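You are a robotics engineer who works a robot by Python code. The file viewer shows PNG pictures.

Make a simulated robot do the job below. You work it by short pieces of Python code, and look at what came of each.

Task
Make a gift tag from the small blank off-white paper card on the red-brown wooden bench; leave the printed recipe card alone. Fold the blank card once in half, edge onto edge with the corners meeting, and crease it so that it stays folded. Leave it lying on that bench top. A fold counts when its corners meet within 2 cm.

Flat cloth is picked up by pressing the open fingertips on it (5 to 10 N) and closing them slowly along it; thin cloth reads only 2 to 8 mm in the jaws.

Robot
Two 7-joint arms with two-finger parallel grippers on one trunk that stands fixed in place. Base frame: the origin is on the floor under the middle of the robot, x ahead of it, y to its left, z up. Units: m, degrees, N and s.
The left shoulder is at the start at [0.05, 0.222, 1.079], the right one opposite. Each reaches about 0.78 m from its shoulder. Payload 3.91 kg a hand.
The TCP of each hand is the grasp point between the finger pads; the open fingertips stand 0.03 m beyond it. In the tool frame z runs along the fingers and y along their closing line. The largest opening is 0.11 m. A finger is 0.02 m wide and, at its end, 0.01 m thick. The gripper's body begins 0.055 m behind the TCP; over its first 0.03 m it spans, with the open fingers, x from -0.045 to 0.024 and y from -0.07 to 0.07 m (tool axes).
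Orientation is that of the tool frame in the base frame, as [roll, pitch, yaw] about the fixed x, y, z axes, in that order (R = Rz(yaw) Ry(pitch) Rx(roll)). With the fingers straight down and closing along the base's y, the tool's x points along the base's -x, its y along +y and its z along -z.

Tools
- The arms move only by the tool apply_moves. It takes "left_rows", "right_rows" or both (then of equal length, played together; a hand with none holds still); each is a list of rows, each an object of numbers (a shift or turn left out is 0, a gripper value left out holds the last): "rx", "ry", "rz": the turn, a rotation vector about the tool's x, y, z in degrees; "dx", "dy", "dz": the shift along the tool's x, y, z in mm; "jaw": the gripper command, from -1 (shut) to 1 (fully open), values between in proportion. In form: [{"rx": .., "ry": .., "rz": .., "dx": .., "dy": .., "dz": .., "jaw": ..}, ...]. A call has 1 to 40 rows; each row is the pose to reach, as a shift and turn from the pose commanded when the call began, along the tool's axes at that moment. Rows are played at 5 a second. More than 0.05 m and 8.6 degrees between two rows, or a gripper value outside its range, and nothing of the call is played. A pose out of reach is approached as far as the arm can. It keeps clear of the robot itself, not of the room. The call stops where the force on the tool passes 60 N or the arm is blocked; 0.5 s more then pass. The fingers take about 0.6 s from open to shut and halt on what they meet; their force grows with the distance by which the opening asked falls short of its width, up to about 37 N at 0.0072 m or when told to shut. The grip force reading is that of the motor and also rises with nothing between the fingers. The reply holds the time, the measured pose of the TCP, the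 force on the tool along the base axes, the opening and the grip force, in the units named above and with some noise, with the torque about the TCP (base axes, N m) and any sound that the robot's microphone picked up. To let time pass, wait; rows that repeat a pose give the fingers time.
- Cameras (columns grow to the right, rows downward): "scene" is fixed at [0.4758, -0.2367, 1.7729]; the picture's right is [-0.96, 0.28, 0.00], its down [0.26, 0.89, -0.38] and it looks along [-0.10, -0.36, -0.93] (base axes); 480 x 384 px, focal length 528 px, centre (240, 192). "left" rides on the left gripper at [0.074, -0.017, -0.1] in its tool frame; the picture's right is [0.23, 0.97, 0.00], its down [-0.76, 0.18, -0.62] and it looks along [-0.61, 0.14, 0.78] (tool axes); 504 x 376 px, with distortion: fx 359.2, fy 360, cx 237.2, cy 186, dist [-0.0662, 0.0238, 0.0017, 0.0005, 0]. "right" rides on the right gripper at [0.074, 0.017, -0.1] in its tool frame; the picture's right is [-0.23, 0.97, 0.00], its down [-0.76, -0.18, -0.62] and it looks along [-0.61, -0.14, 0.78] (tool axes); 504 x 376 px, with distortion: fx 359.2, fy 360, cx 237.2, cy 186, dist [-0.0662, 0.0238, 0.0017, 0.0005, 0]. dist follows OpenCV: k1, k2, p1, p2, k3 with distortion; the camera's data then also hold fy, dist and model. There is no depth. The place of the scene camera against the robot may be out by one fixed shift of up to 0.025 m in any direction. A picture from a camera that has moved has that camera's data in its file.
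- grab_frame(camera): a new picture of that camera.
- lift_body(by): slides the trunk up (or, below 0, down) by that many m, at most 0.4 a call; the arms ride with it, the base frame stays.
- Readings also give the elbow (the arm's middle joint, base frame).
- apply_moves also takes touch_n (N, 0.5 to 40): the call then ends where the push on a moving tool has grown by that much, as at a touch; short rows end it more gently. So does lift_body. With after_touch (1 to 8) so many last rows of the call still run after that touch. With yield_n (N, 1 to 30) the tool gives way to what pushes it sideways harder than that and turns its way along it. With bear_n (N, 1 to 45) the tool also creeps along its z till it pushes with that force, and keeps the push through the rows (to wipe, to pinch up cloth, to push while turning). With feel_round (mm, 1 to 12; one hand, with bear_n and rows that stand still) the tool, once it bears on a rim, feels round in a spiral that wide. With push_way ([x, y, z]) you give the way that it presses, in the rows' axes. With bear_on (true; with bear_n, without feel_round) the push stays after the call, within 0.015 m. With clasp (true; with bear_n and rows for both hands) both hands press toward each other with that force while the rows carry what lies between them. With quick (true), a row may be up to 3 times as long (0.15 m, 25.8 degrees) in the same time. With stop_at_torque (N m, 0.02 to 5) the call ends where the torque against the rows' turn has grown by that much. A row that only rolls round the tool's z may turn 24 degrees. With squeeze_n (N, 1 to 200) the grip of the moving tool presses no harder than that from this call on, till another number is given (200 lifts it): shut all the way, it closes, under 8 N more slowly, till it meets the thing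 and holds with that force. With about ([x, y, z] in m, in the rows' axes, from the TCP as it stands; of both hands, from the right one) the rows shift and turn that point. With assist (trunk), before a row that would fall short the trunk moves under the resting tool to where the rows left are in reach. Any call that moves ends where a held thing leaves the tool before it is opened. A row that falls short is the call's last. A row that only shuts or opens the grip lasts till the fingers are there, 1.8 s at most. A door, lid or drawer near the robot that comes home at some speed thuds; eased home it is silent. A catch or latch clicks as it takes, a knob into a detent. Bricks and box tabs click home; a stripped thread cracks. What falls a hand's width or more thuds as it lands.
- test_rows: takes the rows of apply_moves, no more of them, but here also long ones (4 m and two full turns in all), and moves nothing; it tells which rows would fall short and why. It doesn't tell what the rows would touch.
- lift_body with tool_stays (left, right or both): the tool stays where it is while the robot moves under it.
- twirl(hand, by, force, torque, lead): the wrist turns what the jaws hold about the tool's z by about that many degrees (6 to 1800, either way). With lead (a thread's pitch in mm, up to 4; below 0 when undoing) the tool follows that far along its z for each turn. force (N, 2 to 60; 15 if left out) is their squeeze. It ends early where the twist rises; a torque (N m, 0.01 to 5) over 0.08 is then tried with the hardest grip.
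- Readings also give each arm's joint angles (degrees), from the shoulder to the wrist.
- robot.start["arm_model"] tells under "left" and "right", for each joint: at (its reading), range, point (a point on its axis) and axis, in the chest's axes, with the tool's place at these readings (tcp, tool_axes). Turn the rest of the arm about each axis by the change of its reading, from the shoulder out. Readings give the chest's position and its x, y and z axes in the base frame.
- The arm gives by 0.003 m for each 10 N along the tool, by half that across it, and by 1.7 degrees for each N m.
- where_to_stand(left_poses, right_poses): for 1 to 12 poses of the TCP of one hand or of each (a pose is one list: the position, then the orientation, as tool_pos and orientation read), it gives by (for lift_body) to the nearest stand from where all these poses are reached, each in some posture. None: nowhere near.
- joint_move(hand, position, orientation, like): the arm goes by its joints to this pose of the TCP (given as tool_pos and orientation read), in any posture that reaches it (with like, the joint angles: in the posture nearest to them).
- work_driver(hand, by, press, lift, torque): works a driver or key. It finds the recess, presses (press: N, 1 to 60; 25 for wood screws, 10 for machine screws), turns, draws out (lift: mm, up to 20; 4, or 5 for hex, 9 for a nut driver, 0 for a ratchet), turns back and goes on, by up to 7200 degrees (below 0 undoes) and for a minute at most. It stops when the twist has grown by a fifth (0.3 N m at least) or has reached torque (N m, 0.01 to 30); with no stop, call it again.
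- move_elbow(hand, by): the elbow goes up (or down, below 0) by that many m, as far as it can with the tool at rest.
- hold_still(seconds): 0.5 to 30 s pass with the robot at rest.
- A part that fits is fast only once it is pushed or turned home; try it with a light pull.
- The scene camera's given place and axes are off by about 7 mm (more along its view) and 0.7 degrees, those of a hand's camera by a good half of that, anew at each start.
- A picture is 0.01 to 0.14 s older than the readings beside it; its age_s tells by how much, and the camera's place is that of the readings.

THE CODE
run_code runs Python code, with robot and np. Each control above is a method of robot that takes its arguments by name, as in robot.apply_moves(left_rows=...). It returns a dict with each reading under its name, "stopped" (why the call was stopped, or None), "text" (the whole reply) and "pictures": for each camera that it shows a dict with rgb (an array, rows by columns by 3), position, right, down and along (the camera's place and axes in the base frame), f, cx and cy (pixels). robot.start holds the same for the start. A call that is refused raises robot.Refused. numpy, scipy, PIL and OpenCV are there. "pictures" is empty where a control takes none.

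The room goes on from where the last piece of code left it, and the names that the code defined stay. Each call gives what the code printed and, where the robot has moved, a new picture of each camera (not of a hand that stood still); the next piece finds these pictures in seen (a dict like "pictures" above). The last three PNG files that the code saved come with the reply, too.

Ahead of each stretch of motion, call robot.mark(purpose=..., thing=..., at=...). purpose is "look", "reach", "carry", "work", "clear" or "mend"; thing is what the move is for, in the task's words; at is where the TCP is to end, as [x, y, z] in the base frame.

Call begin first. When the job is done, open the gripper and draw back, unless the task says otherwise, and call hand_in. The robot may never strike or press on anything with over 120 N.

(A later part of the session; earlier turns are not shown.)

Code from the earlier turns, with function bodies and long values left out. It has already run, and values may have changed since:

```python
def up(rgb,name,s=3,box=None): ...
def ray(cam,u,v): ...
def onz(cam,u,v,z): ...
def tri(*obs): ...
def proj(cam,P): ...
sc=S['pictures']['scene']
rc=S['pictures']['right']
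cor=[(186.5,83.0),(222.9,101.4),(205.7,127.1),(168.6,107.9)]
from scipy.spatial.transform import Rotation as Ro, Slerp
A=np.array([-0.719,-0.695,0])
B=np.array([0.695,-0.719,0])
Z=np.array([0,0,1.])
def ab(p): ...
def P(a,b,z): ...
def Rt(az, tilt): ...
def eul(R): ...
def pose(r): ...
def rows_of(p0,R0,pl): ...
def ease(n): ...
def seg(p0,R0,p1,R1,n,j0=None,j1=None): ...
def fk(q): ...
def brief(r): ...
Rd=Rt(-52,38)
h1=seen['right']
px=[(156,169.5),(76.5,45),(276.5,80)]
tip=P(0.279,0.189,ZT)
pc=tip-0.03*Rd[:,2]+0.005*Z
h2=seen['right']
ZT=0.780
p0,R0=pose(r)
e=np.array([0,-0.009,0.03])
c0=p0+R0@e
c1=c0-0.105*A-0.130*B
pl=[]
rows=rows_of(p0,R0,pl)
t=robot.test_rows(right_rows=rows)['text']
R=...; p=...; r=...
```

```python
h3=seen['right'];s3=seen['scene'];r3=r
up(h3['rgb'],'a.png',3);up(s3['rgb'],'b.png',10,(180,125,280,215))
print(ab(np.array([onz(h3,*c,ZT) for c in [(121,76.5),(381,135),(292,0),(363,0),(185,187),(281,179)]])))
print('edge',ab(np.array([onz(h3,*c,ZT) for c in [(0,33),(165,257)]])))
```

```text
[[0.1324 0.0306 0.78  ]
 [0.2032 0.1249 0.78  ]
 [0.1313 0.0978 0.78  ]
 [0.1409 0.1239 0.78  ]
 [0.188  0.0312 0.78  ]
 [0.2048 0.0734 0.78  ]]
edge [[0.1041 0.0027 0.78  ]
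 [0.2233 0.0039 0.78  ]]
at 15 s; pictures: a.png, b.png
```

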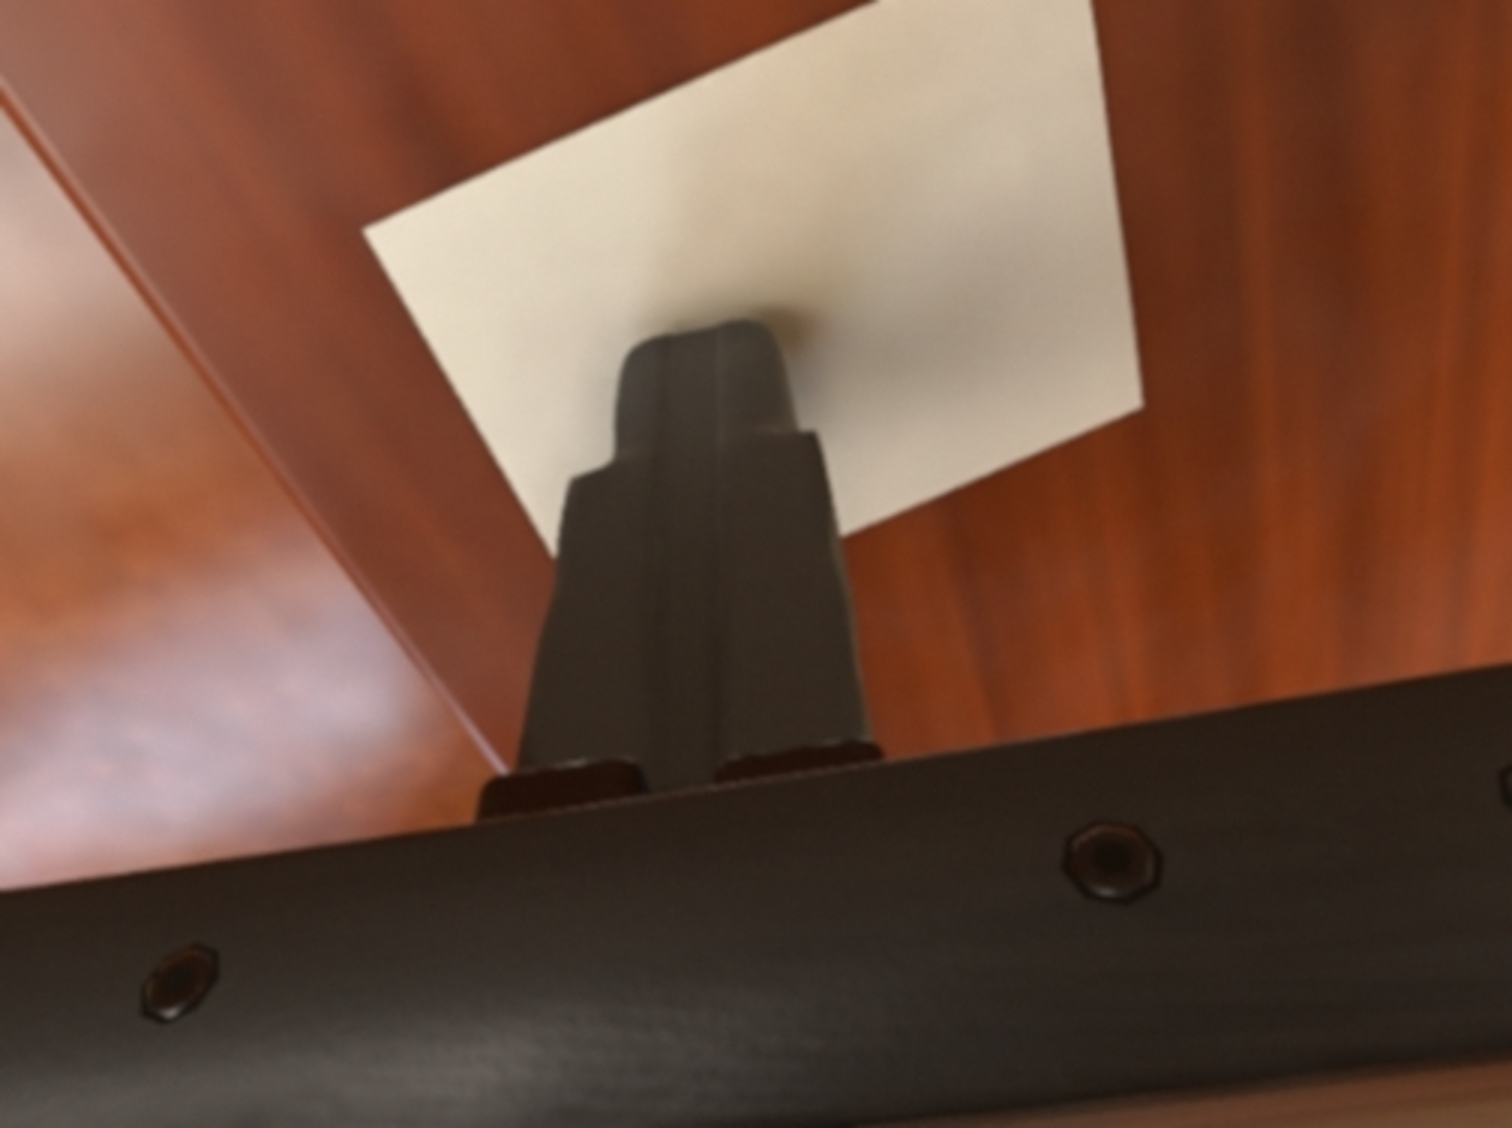

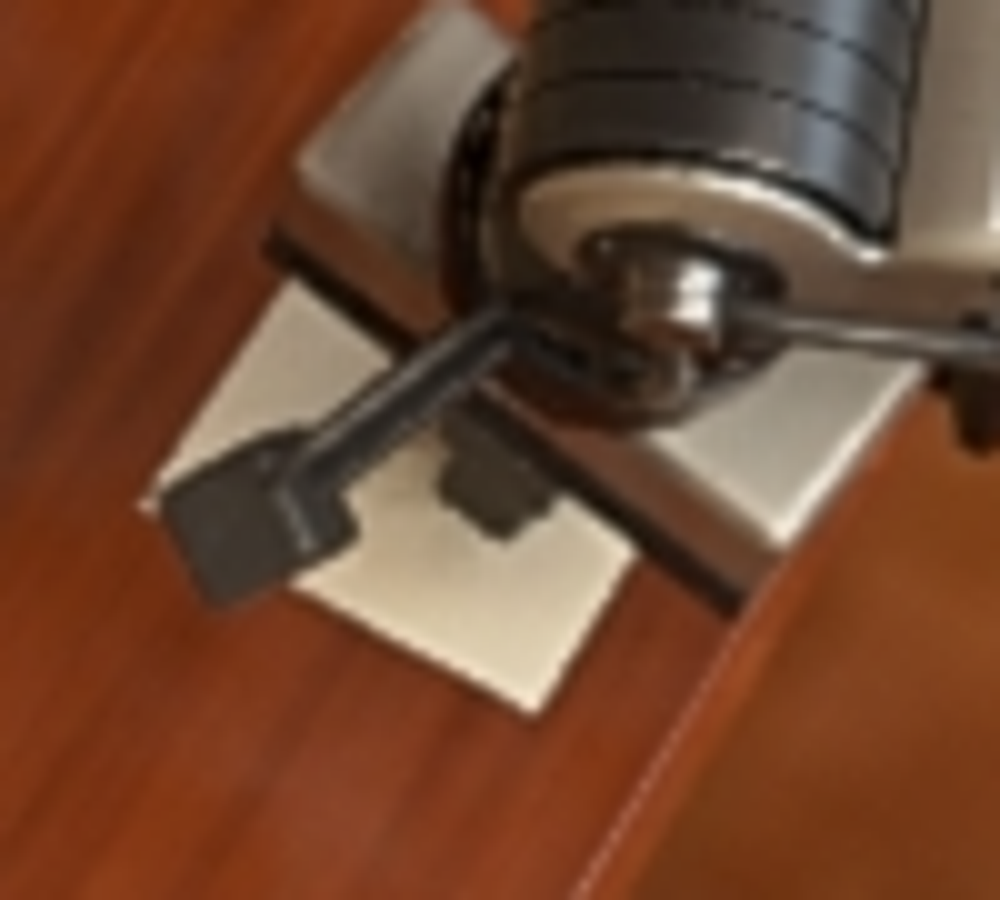

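```python
def show(r): 
    t=r['text'];print(t[t.find('right_tool_pos'):])
p0,R0=pose(r)
Rv=Rt(-45,0);p1=P(0.171,0.0777,ZT+0.03+0.018)
robot.mark(purpose="reach",thing="blank paper card, its two short edges",at=[float(x) for x in p1-0.017*Z])
sl=Slerp([0,1],Ro.from_matrix([R0,Rv]))
pl=[]
for s,h,j in zip([0,0.08,0.25,0.5,0.72,0.9,1,1],[0.005,0.013,0.019,0.022,0.023,0.021,0.019,0.016],[-1,-1,-0.6,-0.1,0.4,0.9,1,1]):
    q=p0+(p1-p0)*s;q[2]=p0[2]+h;pl.append((q,sl(s).as_matrix(),j))
r=robot.apply_moves(right_rows=rows_of(p0,R0,pl));show(r)
```

```text
right_tool_pos: [0.3889, -0.6762, 0.8283]
right_orientation: [179.5, 0.2, 45.1]
right_wrist_force: [-0.4, 0.3, -0.1]
right_moment: [-0.04, -0.02, 0.05]
right_gripper_width: 0.1099
right_grasp_force: 0.1
right_joint angles: [62.2, 63.9, -19.0, 38.8, -134.8, 105.7, -84.6]
right_elbow: [0.1803, -0.4857, 0.9515]
right joints allow a turn about the tool's z of: [260.0, -90.0]
trunk travel left (down, up): [-0.241, 0.242]
chest position: [-0.0001, -0.0006, 0.9984]
chest axes: [[1.0, 0.0, 0.0], [0.0, 1.0, 0.0], [0.0, 0.0, 1.0]]
at 17 s; pictures: scene, right
```

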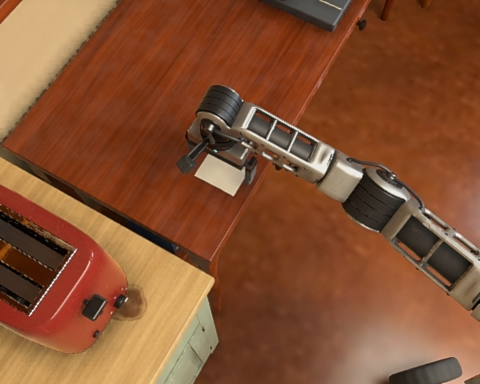

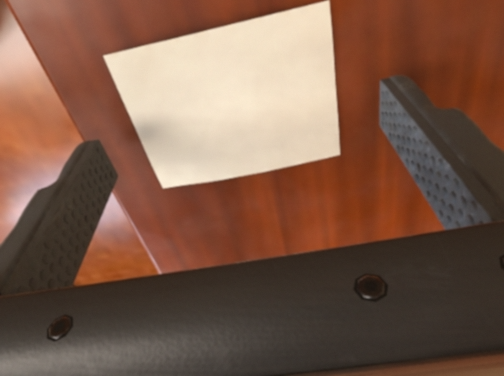

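```python
h4=seen['right'];s4=seen['scene'];r4=r
up(h4['rgb'],'a.png',3)
up(h4['rgb'],'b.png',8,(60,110,190,220));up(h4['rgb'],'c.png',8,(320,60,450,170))
p,R=pose(r)
print(proj(h4,[p+R@np.array(v) for v in [(0.01,-0.055,0.03),(-0.01,-0.055,0.03),(0.01,0.055,0.03),(-0.01,0.055,0.03)]]))
print(ab(np.array([onz(h4,*c,ZT) for c in [(103,56),(329.5,0.5),(340,155),(163,188.5)]])),ab(p))
```

```text
[[100.0517 136.2318]
 [119.9873 173.6587]
 [369.4564  78.3135]
 [370.0705 124.3055]]
[[0.135  0.0292 0.78  ]
 [0.1337 0.1218 0.78  ]
 [0.2057 0.1227 0.78  ]
 [0.2071 0.0303 0.78  ]] [0.1704 0.0762 0.8283]
at 17 s; pictures: a.png, b.png, c.png
```

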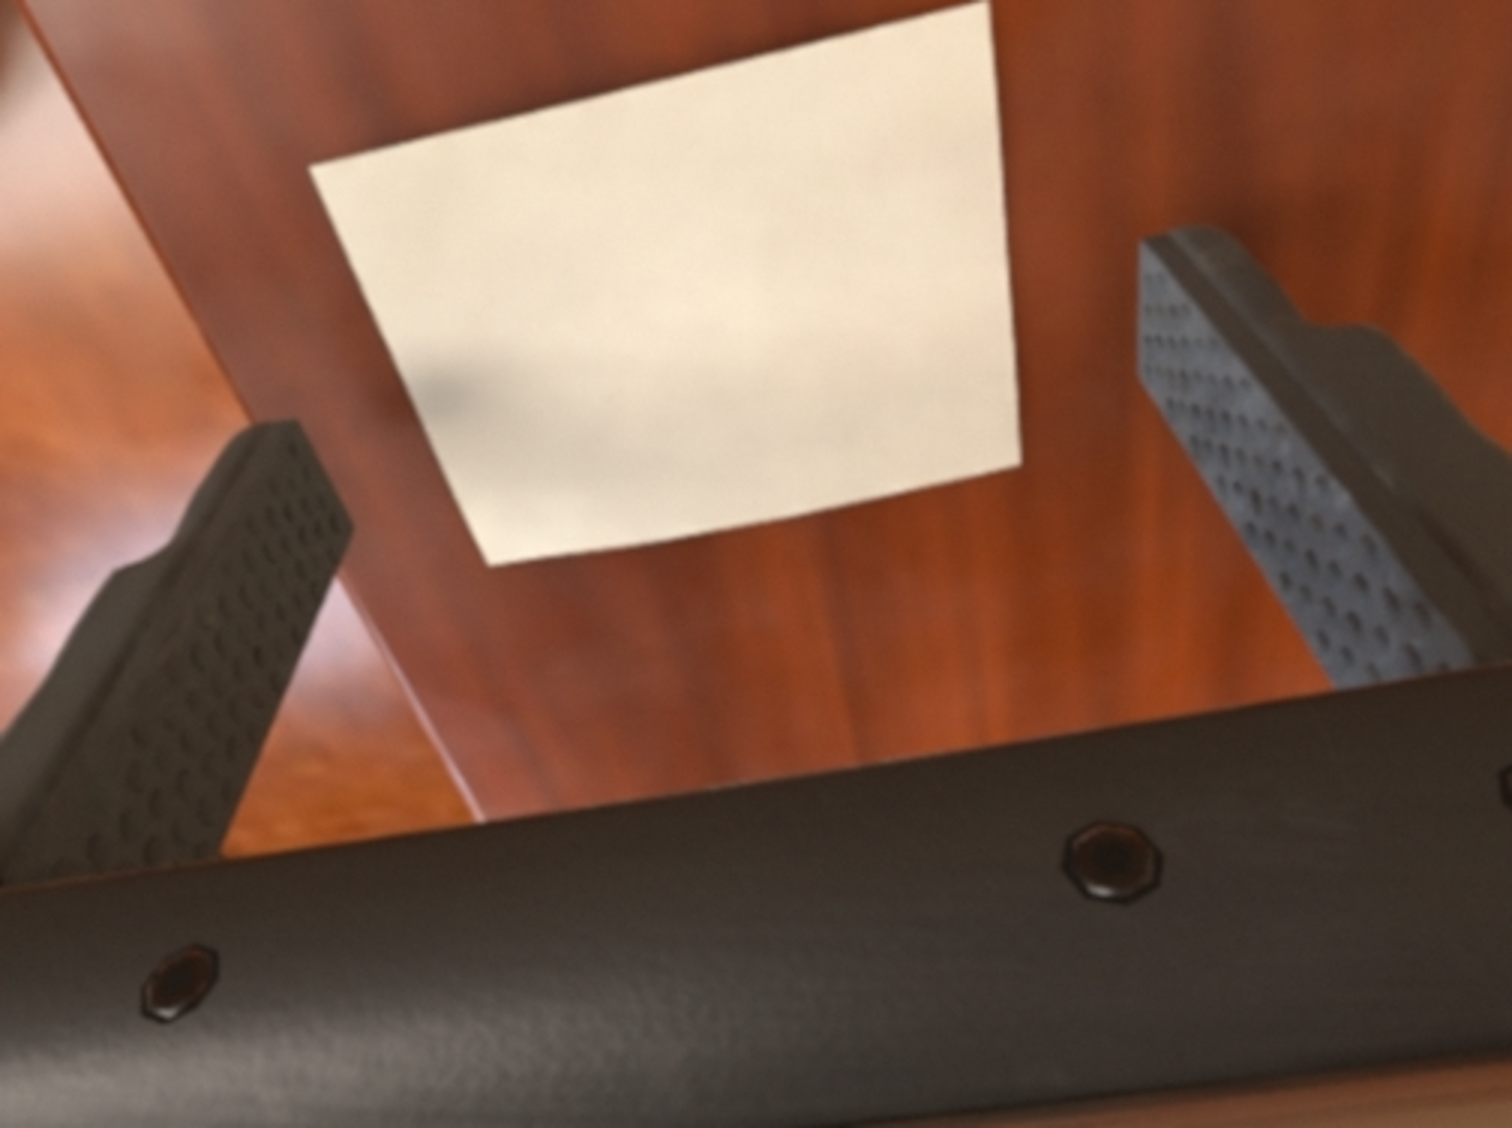

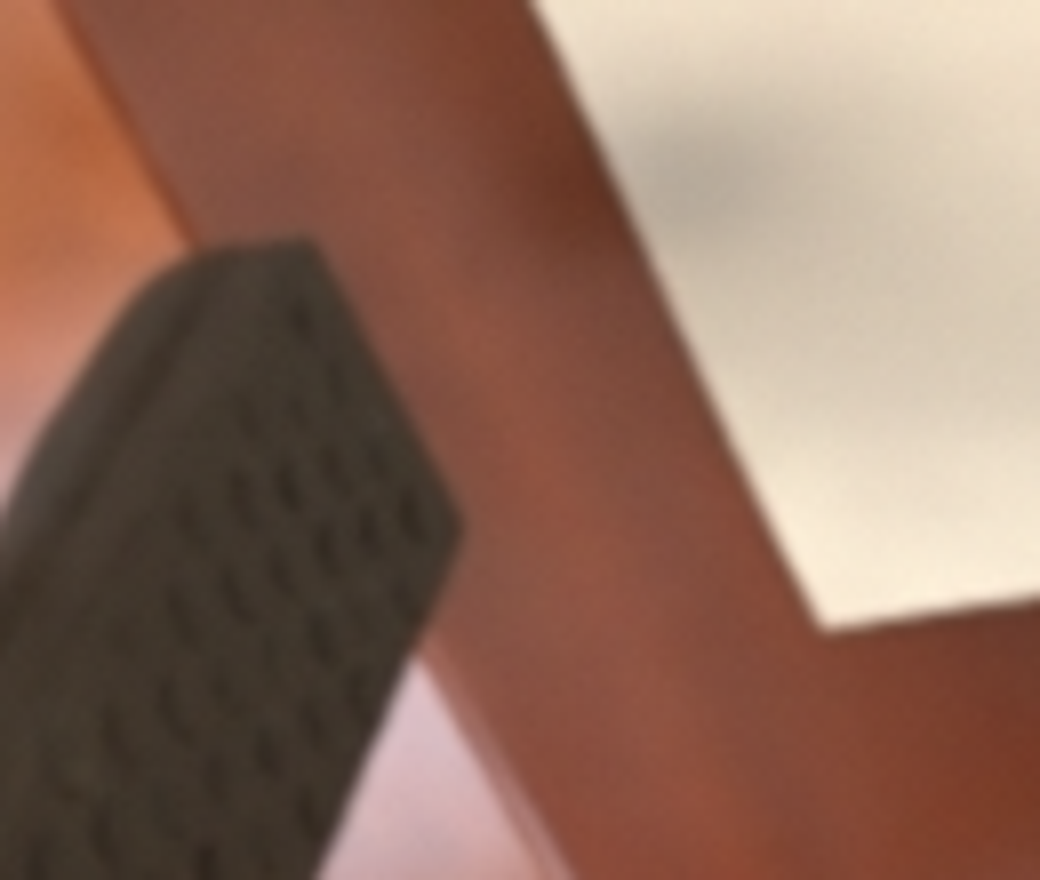

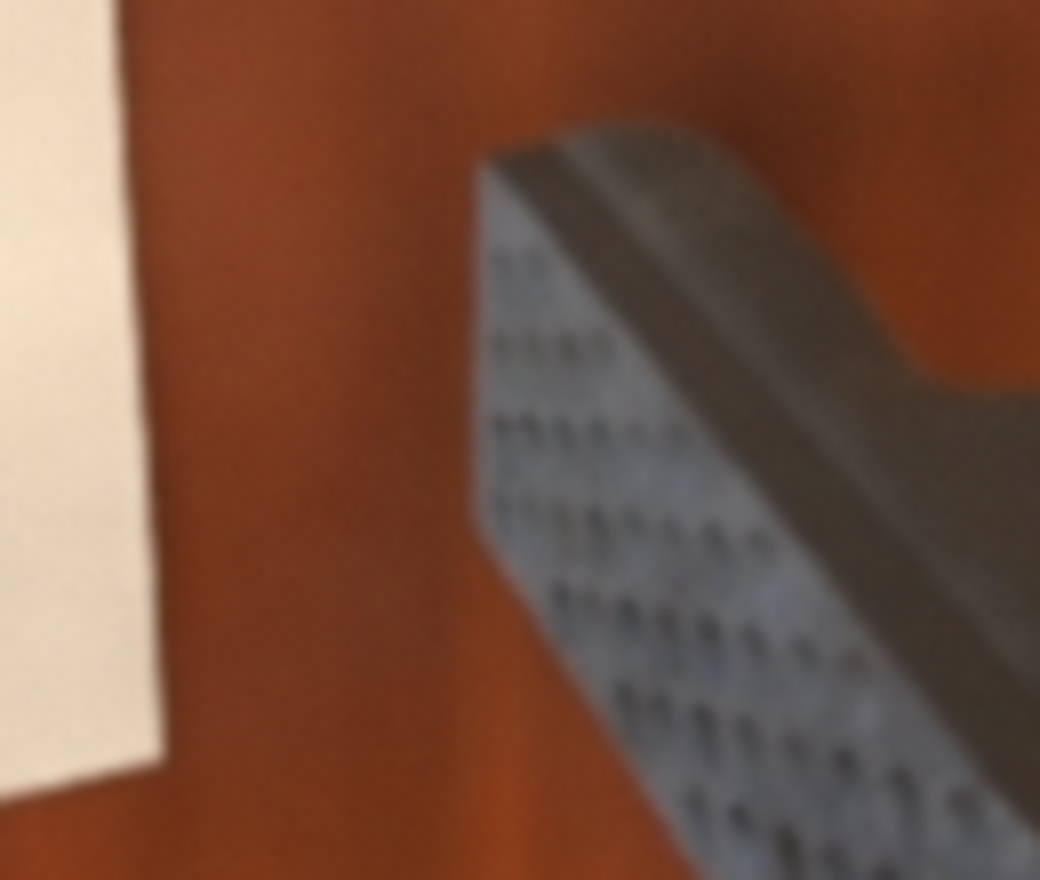

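```python
from scipy.optimize import least_squares
def fix(cam,x):
    Rc=np.stack([cam['right'],cam['down'],cam['along']],1)
    Rn=Rc@Ro.from_rotvec(x[3:6]).as_matrix()
    c=dict(cam);c['position']=cam['position']+Rc@x[:3];c['right'],c['down'],c['along']=Rn.T
    return c
p,R=pose(r4)
F=[p+R@np.array(v) for v in [(0.01,-0.055,0.03),(-0.01,-0.055,0.03),(0.01,0.055,0.03),(-0.01,0.055,0.03)]]
Fo=np.array([(99.3,139.7),(118,175.5),(380,79.7),(379.2,125.8)])
Co=np.array([(103,56),(329.5,0.5),(340.5,155),(162.7,189)])
def rect(a,b,th,L,W,z):
    u=B*np.cos(th)-A*np.sin(th);v=A*np.cos(th)+B*np.sin(th);c=P(a,b,z)
    return np.array([c-u*L/2-v*W/2,c+u*L/2-v*W/2,c+u*L/2+v*W/2,c-u*L/2+v*W/2])
def res(x):
    c=fix(h4,x)
    return np.r_[(proj(c,F)-Fo).ravel(),(proj(c,rect(*x[6:12]))-Co).ravel(),
      (proj(fix(h1,x),rect(*x[12:15],*x[9:12])[[3,0,2]])-np.array(px)).ravel()/1.5,
      x[:3]/0.004,x[3:6]/0.008,(x[11]-0.781)/0.001]
sol=least_squares(res,np.r_[np.zeros(6),0.17,0.076,0,0.092,0.072,0.78,0.278,0.207,0],x_scale=0.01)
print(sol.x,np.degrees(sol.x[8]),res(sol.x));CAL=sol.x[:6]
```

```text
[-0.0019 -0.0018  0.0055 -0.0009  0.0024 -0.0017  0.169   0.0748  0.0168
  0.0886  0.069   0.781   0.2705  0.2041  0.0188] 0.9620366555730959 [-0.6991 -1.3806  1.2734  1.4521 -0.4988 -0.7418 -0.0695  0.8412 -0.0512
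  0.1581  0.058  -0.0172 -0.2803  0.0592  0.283  -0.373  -0.1381  0.427
 -0.0643 -0.1473  0.448  -0.1513 -0.4743 -0.4616  1.3729 -0.1078  0.297
 -0.2148  0.0432]
at 17 s; pictures: none, as the robot has not moved
```

```python
def J(w): return w/0.055-1
p0,R0=pose(r)
pc=P(0.169,0.0748,0.811)
robot.mark(purpose="reach",thing="blank paper card, its two short edges",at=[float(x) for x in pc])
pl=[(p0+(pc+0.004*Z-p0)*s,Rv,J(0.101)) for s in (0.33,0.67,1)]+[(pc+(0.004-0.001*k)*Z,Rv) for k in range(1,11)]
r=robot.apply_moves(right_rows=rows_of(p0,R0,pl),touch_n=3.0);show(r)
h5=r['pictures']['right'];up(h5['rgb'],'a.png',2)
```

```text
right_tool_pos: [0.3893, -0.6758, 0.81]
right_orientation: [-179.9, 0.0, 45.1]
right_wrist_force: [0.6, -0.7, 1.0]
right_moment: [-0.05, -0.04, 0.01]
right_gripper_width: 0.1009
right_grasp_force: 0.0
right_joint angles: [59.7, 63.5, -18.7, 38.1, -133.4, 103.8, -84.3]
right_elbow: [0.1795, -0.4861, 0.9443]
right joints allow a turn about the tool's z of: [260.0, -90.0]
trunk travel left (down, up): [-0.241, 0.242]
chest position: [-0.0001, -0.0006, 0.9984]
chest axes: [[1.0, 0.0, 0.0], [0.0, 1.0, 0.0], [0.0, 0.0, 1.0]]
stopped in row 11 (right hand): the force on the tool changed by as much as was asked; the commanded pose now lies on the row's line, as far along as the tool got
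Traceback (most recent call last):
  File "code14", line 8, in <module>
    h5=r['pictures']['right'];up(h5['rgb'],'a.png',2)
       ~~~~~~~~~~~~~^^^^^^^^^
KeyError: 'right'
at 20 s; pictures: scene, right
```

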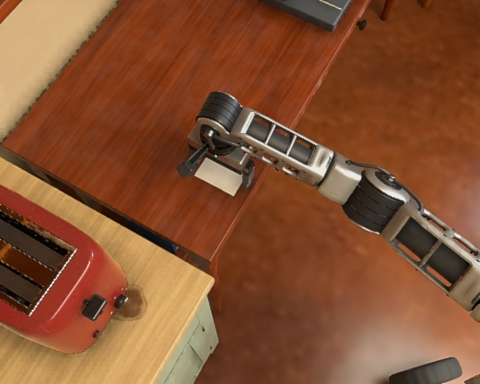

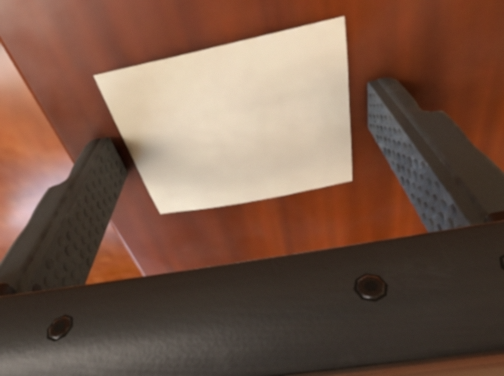

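```python
robot.mark(purpose="work",thing="blank paper card: fold it in half",at=[float(x) for x in r['right_tool_pos']])
ws=[0.101,0.101]+[0.101-0.0035*k for k in range(1,9)]
r=robot.apply_moves(right_rows=[dict(jaw=J(w)) for w in ws],bear_n=6);show(r)
```

```text
right_tool_pos: [0.3892, -0.6759, 0.81]
right_orientation: [-179.9, 0.2, 45.0]
right_wrist_force: [-1.4, 0.7, 5.7]
right_mean force: [0.18, -0.17, 5.7]
right_moment: [-0.12, -0.17, -0.04]
right_gripper_width: 0.072
right_grasp_force: 0.5
right_joint angles: [60.0, 63.4, -19.2, 37.7, -133.5, 103.7, -84.4]
right_elbow: [0.1788, -0.4818, 0.9476]
right joints allow a turn about the tool's z of: [260.0, -90.0]
trunk travel left (down, up): [-0.241, 0.242]
chest position: [-0.0009, 0.0002, 0.9989]
chest axes: [[1.0, -0.0001, 0.0005], [0.0001, 1.0, -0.0008], [-0.0005, 0.0008, 1.0]]
at 22 s; pictures: scene, right
```

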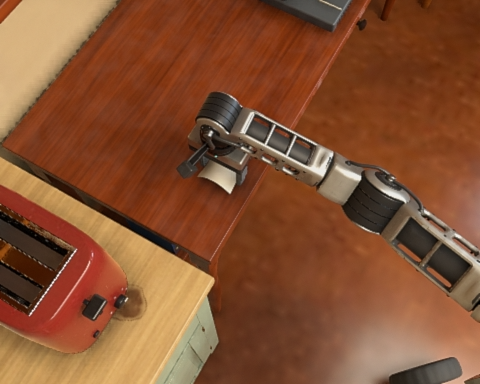

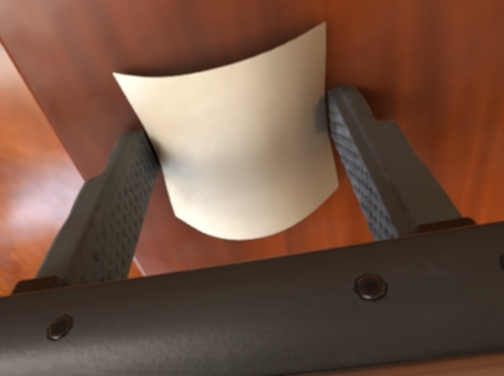

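```python
ws=[0.073-0.004*k for k in range(1,14)]
r=robot.apply_moves(right_rows=[dict(jaw=J(w)) for w in ws],bear_n=4);show(r)
h6=robot.grab_frame(camera='right')['pictures']['right'];up(h6['rgb'],'a.png',3)
```

```text
right_tool_pos: [0.3892, -0.6757, 0.81]
right_orientation: [-179.8, 0.2, 45.3]
right_wrist_force: [-0.1, -0.3, 4.2]
right_mean force: [0.38, -0.72, 4.1]
right_moment: [-0.08, -0.11, 0.01]
right_gripper_width: 0.0204
right_grasp_force: 0.9
right_joint angles: [60.1, 63.4, -19.6, 37.8, -133.2, 103.8, -84.5]
right_elbow: [0.1798, -0.4839, 0.9447]
right joints allow a turn about the tool's z of: [260.0, -90.0]
trunk travel left (down, up): [-0.241, 0.242]
chest position: [-0.0007, -0.0001, 0.9989]
chest axes: [[1.0, 0.0, 0.0003], [0.0, 1.0, -0.0005], [-0.0003, 0.0005, 1.0]]
at 27 s; pictures: scene, right, a.png
```

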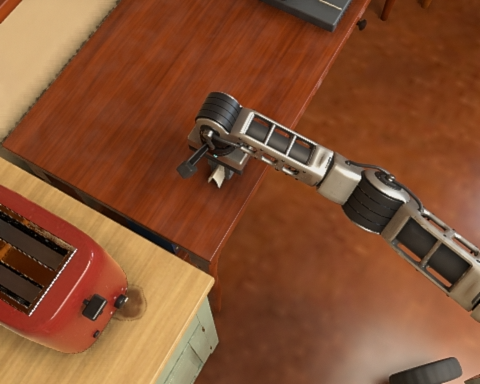

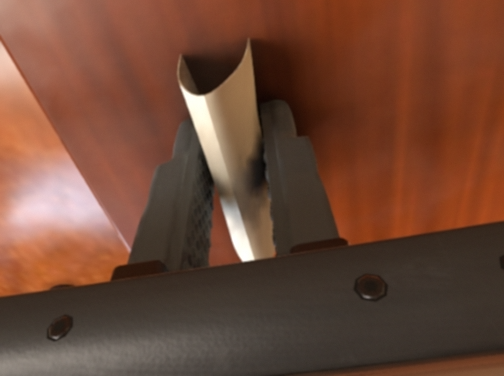

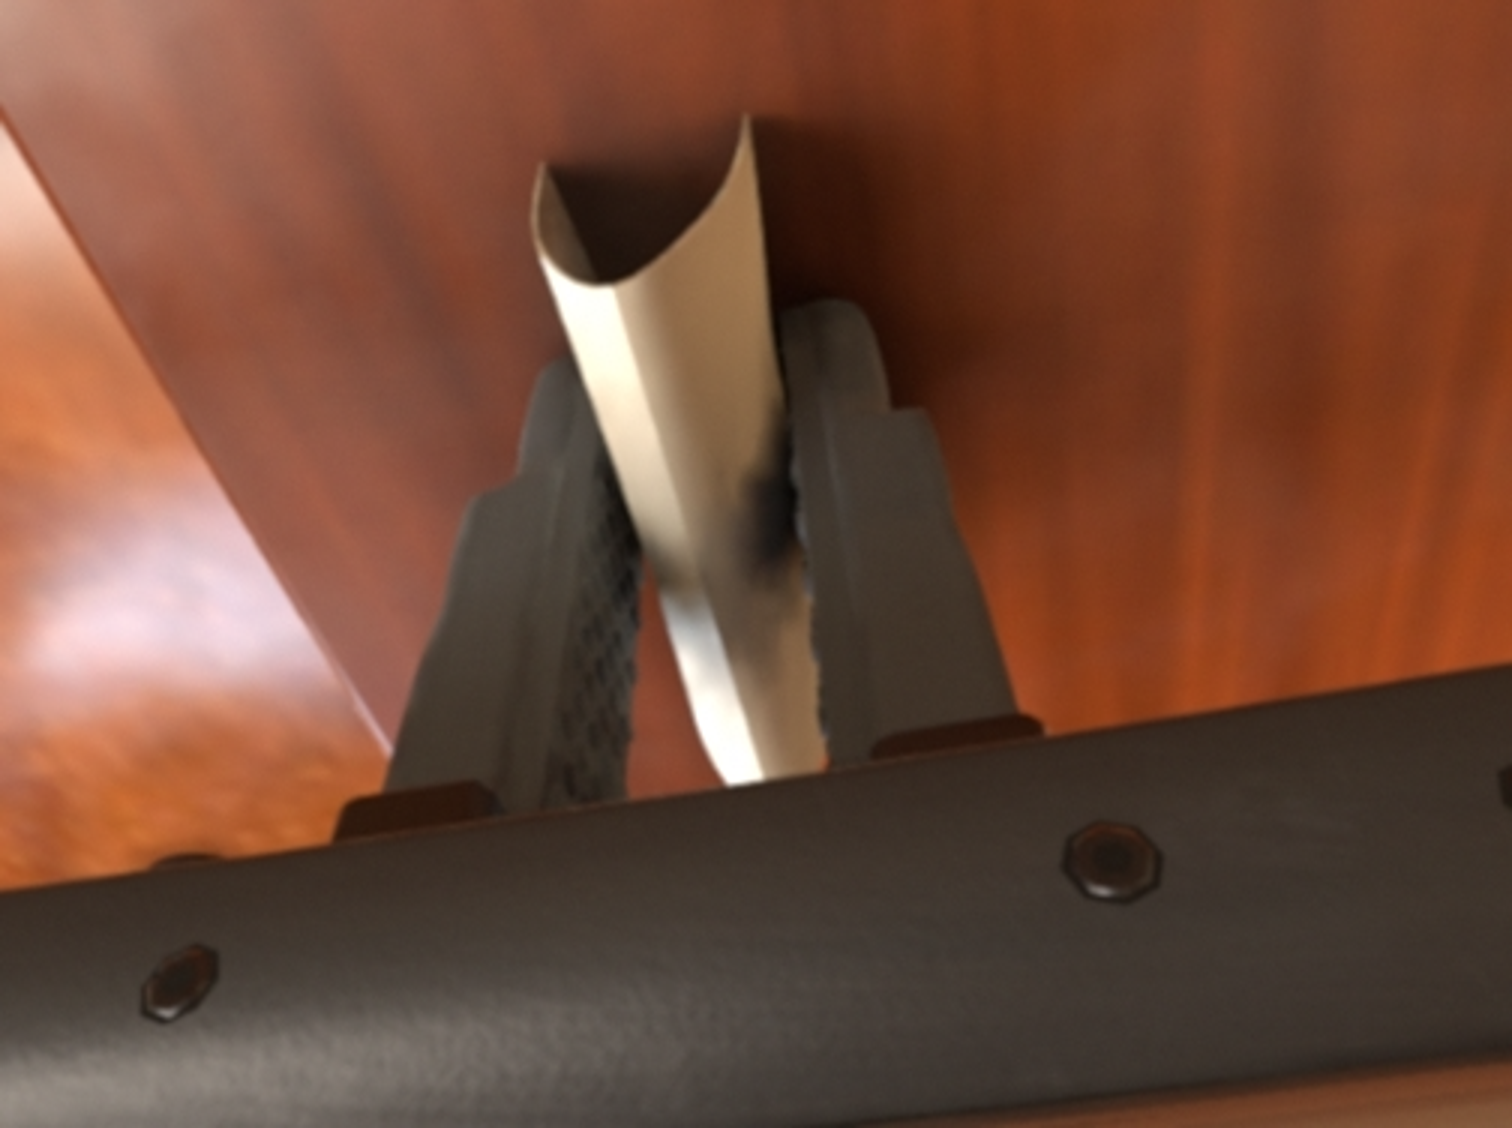

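```python
ws=[0.0165,0.0125,0.0085,0.0045,0,0,0,0]
r=robot.apply_moves(right_rows=[dict(jaw=J(w)) for w in ws]);show(r)
h7=robot.grab_frame(camera='right')['pictures']['right'];up(h7['rgb'],'a.png',3)
s7=robot.grab_frame(camera='scene')['pictures']['scene'];up(s7['rgb'],'b.png',10,(170,125,270,215))
```

```text
right_tool_pos: [0.3888, -0.6755, 0.8099]
right_orientation: [180.0, 0.0, 44.9]
right_wrist_force: [0.6, -1.3, 5.8]
right_mean force: [0.17, -0.78, 4.8]
right_moment: [-0.05, -0.01, 0.02]
right_gripper_width: 0.0023
right_grasp_force: 37.2
right_joint angles: [59.2, 63.8, -19.1, 38.6, -132.6, 103.7, -83.8]
right_elbow: [0.1773, -0.4859, 0.9447]
right joints allow a turn about the tool's z of: [260.0, -90.0]
trunk travel left (down, up): [-0.241, 0.242]
chest position: [-0.0007, -0.0001, 0.9989]
chest axes: [[1.0, 0.0, 0.0003], [0.0, 1.0, -0.0005], [-0.0003, 0.0005, 1.0]]
at 30 s; pictures: scene, right, a.png, b.png
```

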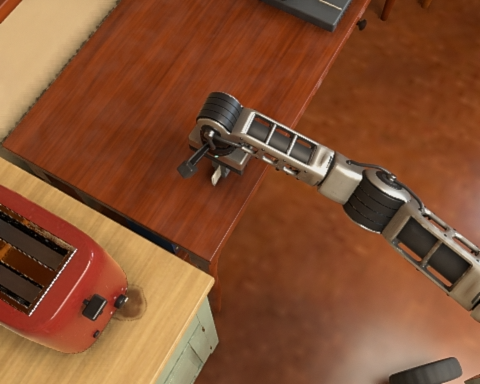

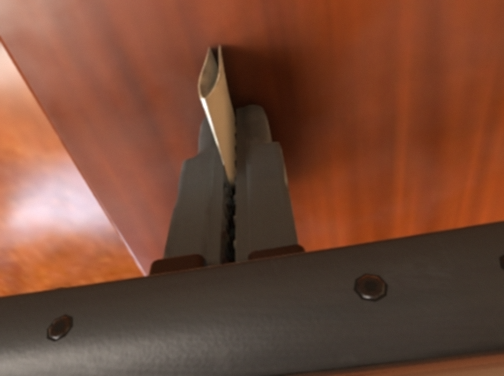

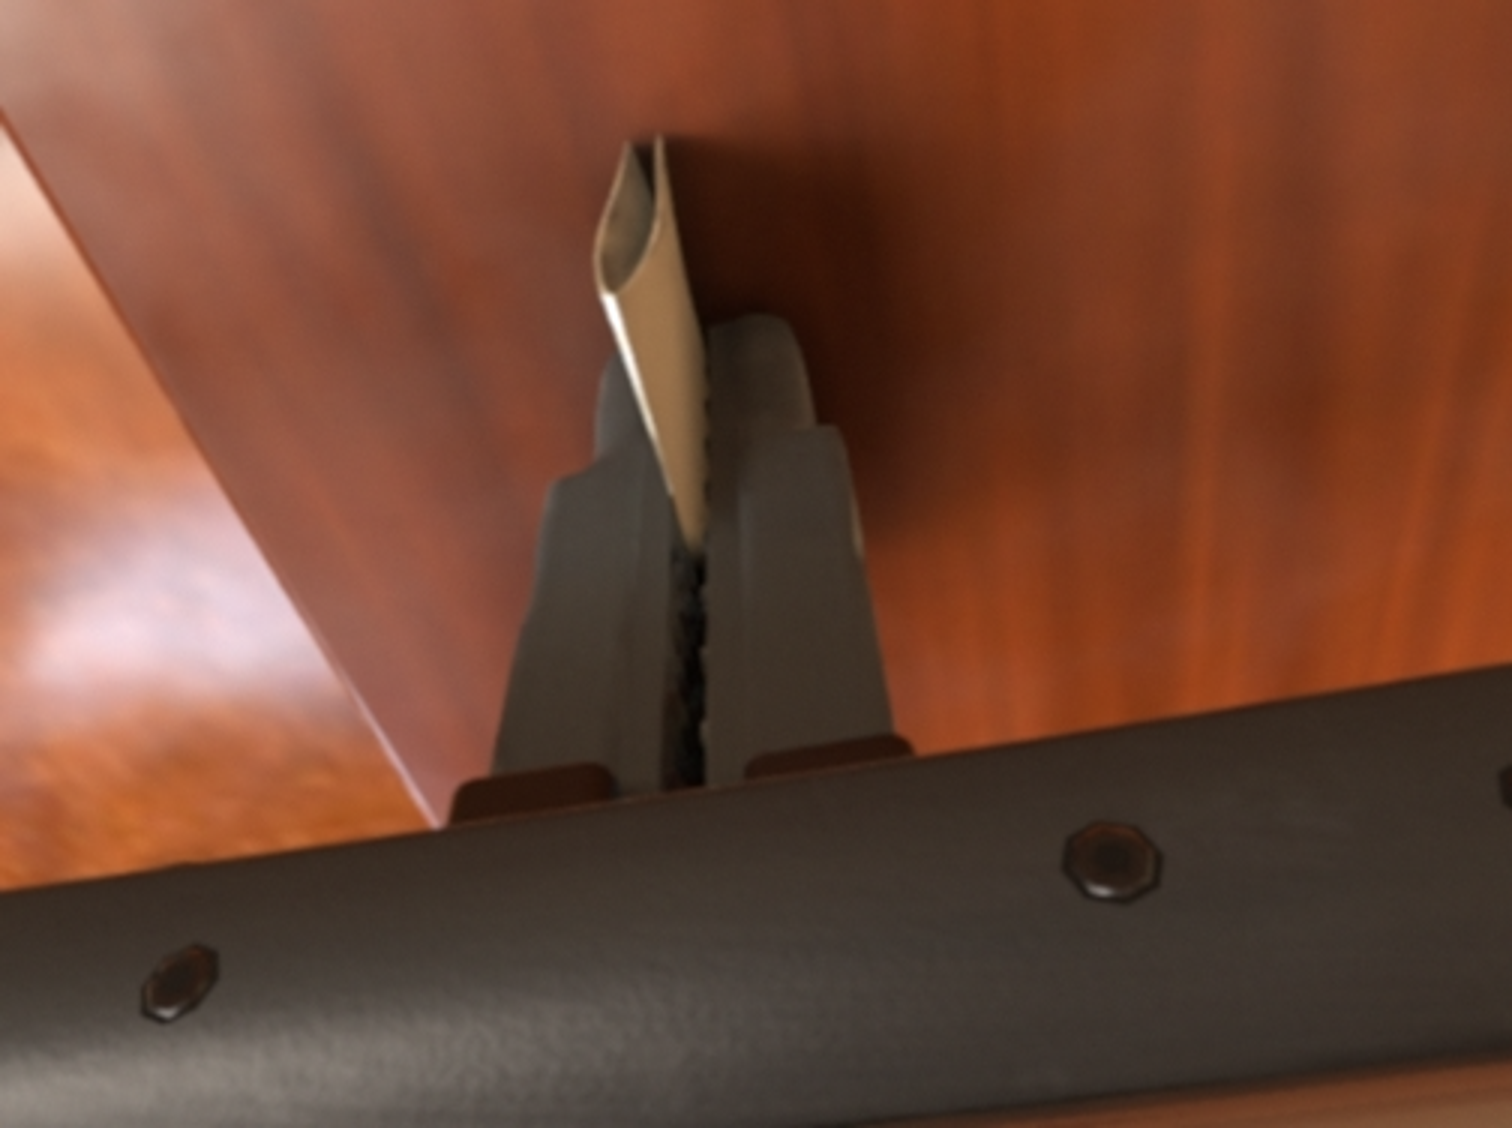

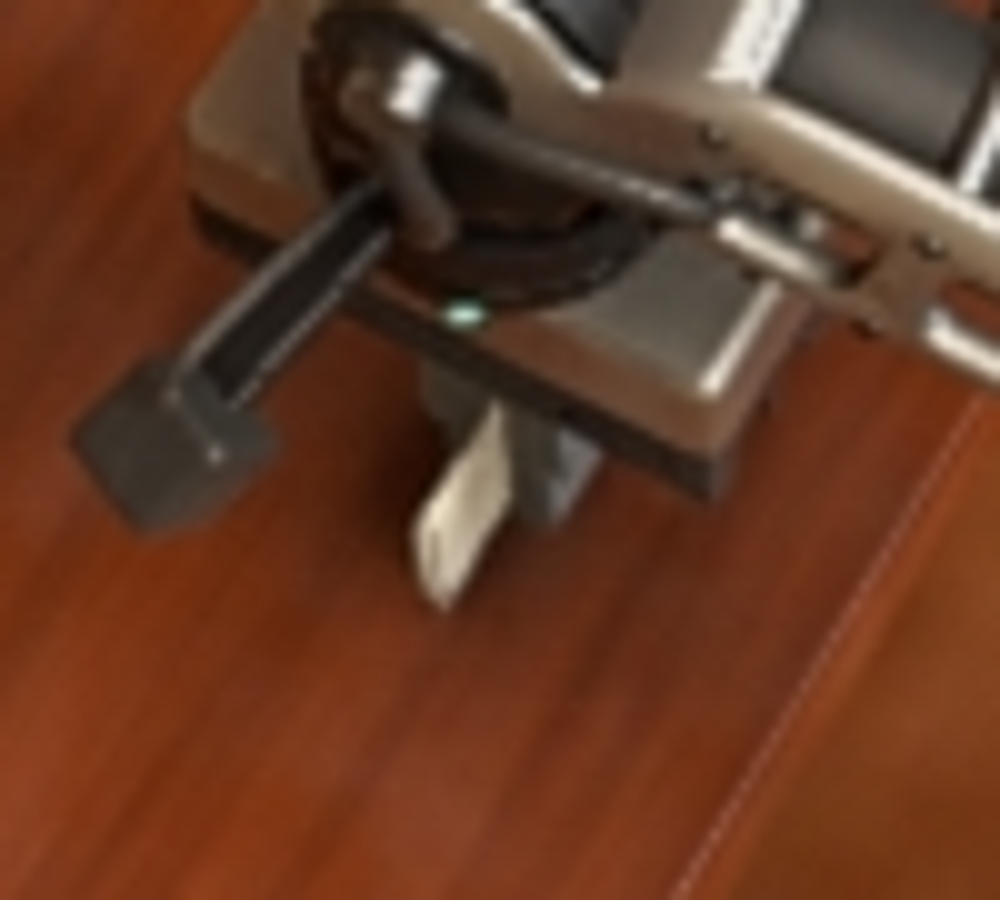

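```python
robot.mark(purpose="work",thing="blank paper card: crease along the fold",at=[float(x) for x in P(0.169,0.0748,0.811)])
rows=[dict(dz=d,jaw=J(w)) for d,w in zip([-0.6,-1.2,-1.6,-2,-2.4,-2.4],[0.006,0.012,0.018,0.025,0.032,0.038])]
r=robot.apply_moves(right_rows=rows);show(r)
def look():
    global hc,scn
    hc=fix(robot.grab_frame(camera='right')['pictures']['right'],CAL);up(hc['rgb'],'a.png',3)
    scn=robot.grab_frame(camera='scene')['pictures']['scene'];up(scn['rgb'],'b.png',10,(170,125,270,215))
look()
```

```text
right_tool_pos: [0.3891, -0.6758, 0.8101]
right_orientation: [-179.5, -0.1, 44.8]
right_wrist_force: [0.6, 0.5, 0.3]
right_moment: [0.02, 0.03, 0.02]
right_gripper_width: 0.038
right_grasp_force: 0.0
right_joint angles: [60.5, 63.5, -19.8, 37.5, -133.1, 103.9, -84.3]
right_elbow: [0.1802, -0.4862, 0.9441]
right joints allow a turn about the tool's z of: [260.0, -90.0]
trunk travel left (down, up): [-0.241, 0.242]
chest position: [-0.0003, -0.0006, 0.9976]
chest axes: [[1.0, 0.0, 0.0], [0.0, 1.0, 0.0], [0.0, 0.0, 1.0]]
at 32 s; pictures: scene, right, a.png, b.png
```

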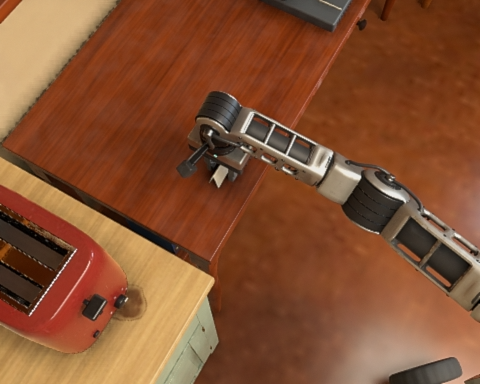

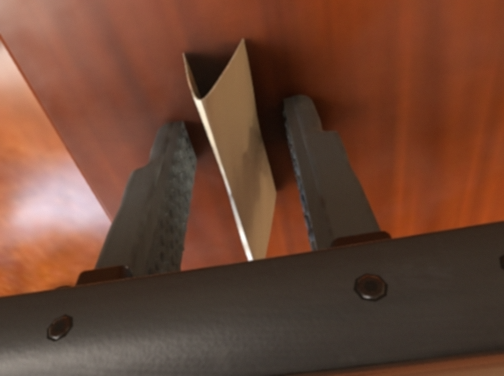

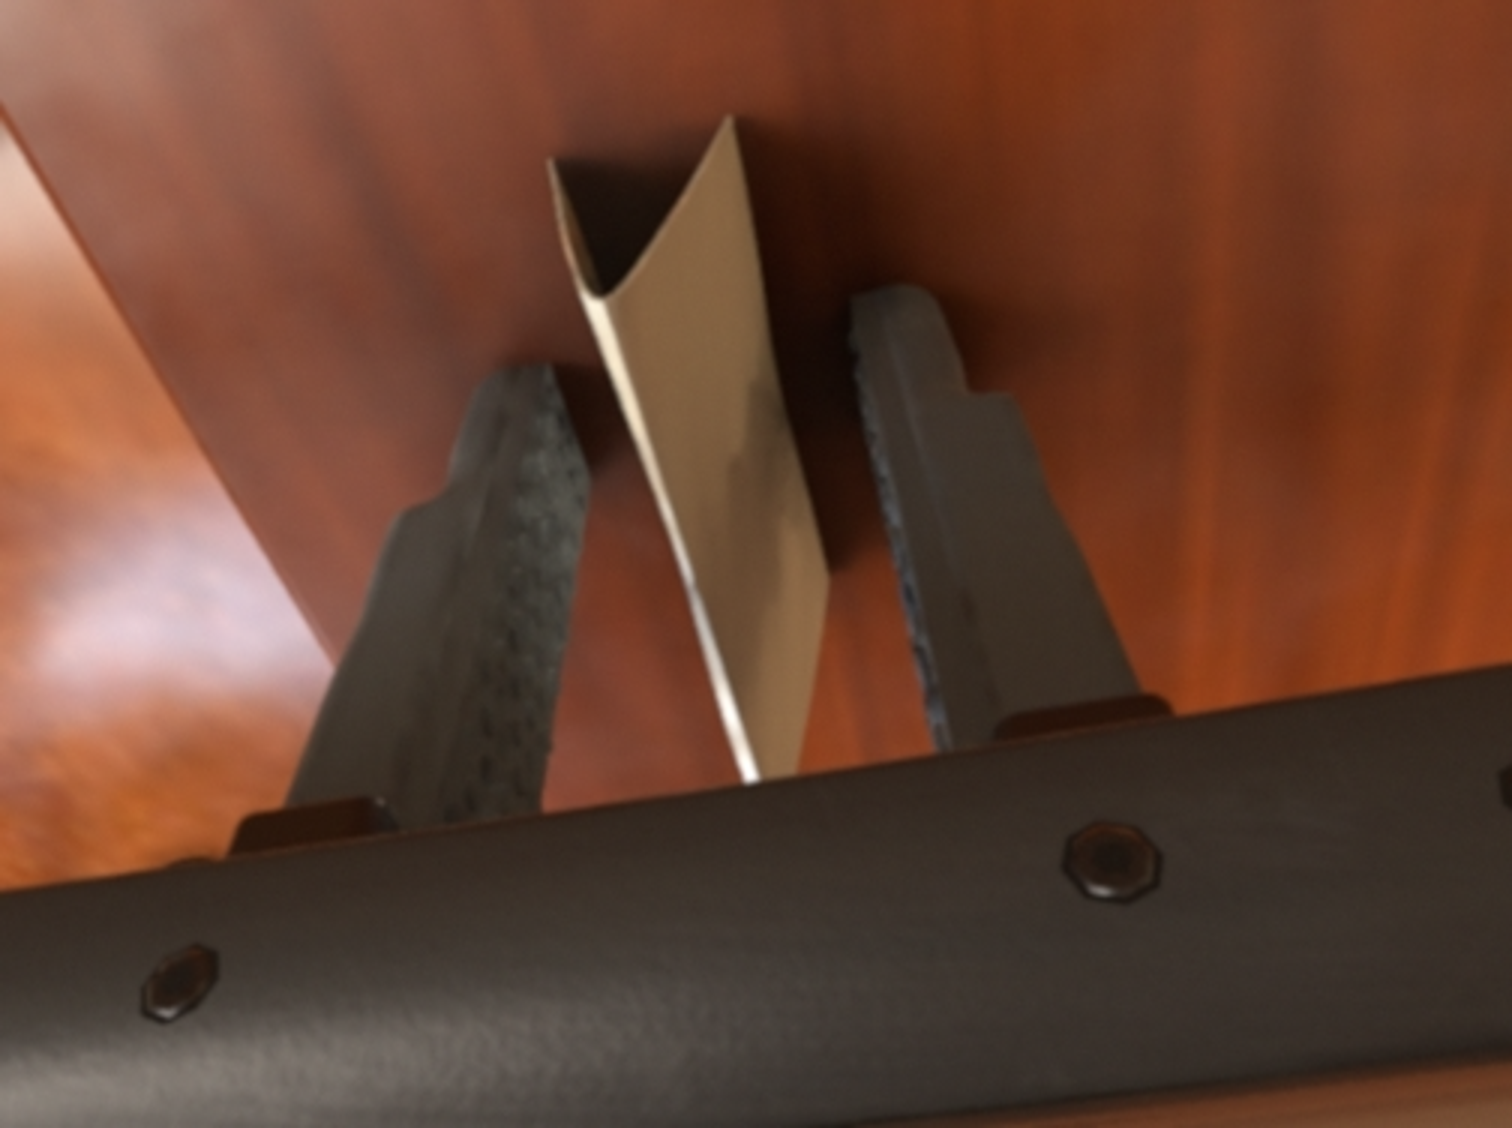

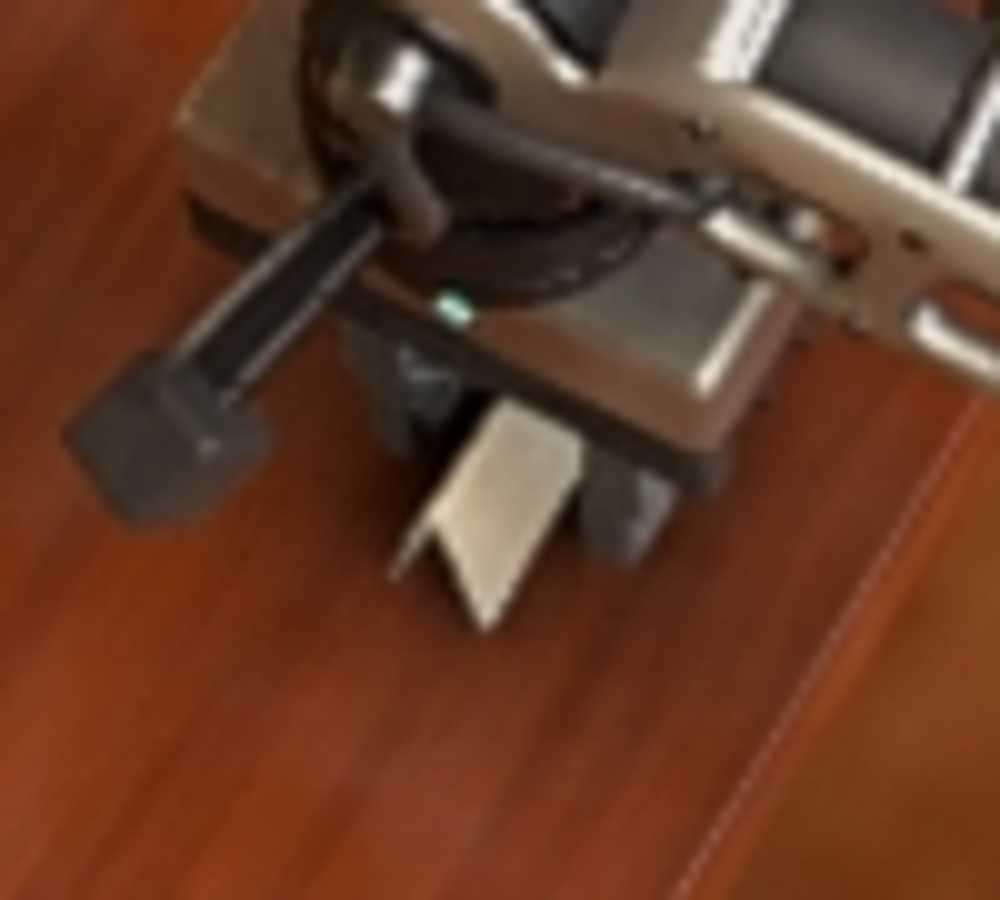

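```python
q=np.array([onz(hc,u/3,v/3,0.7805) for u,v in [(550,158),(731,115),(829,577)]]);print(ab(q),np.linalg.norm(q[0]-q[1]))
p0,R0=pose(r);print(ab(p0))
robot.mark(purpose="work",thing="blank paper card: crease along the fold",at=[float(x) for x in p0+R0@np.array([0.024,0,-0.001])])
rows=[dict(dx=x,dz=-1,jaw=J(w)) for x,w in zip([4,12,20,24,24,24,24,24,24,24,24],[0.038,0.038,0.034,0.028,0.021,0.015,0.009,0.004,0,0,0])]
r=robot.apply_moves(right_rows=rows);show(r);look()
```

```text
[[0.134  0.0632 0.7805]
 [0.1337 0.0845 0.7805]
 [0.2024 0.0854 0.7805]] 0.0212831943597015
[0.17   0.076  0.8101]
right_tool_pos: [0.4058, -0.6583, 0.8112]
right_orientation: [-179.5, 0.0, 44.8]
right_wrist_force: [0.4, -0.5, -1.1]
right_mean force: [-0.08, -0.11, -0.01]
right_moment: [0.04, 0.02, -0.01]
right_gripper_width: 0.0022
right_grasp_force: 36.6
right_joint angles: [60.8, 61.7, -20.4, 39.7, -133.1, 104.9, -81.0]
right_elbow: [0.1874, -0.4836, 0.9441]
right joints allow a turn about the tool's z of: [260.0, -90.0]
trunk travel left (down, up): [-0.241, 0.242]
chest position: [-0.0003, -0.0006, 0.9976]
chest axes: [[1.0, 0.0, 0.0], [0.0, 1.0, 0.0], [0.0, 0.0, 1.0]]
at 36 s; pictures: scene, right, a.png, b.png
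```

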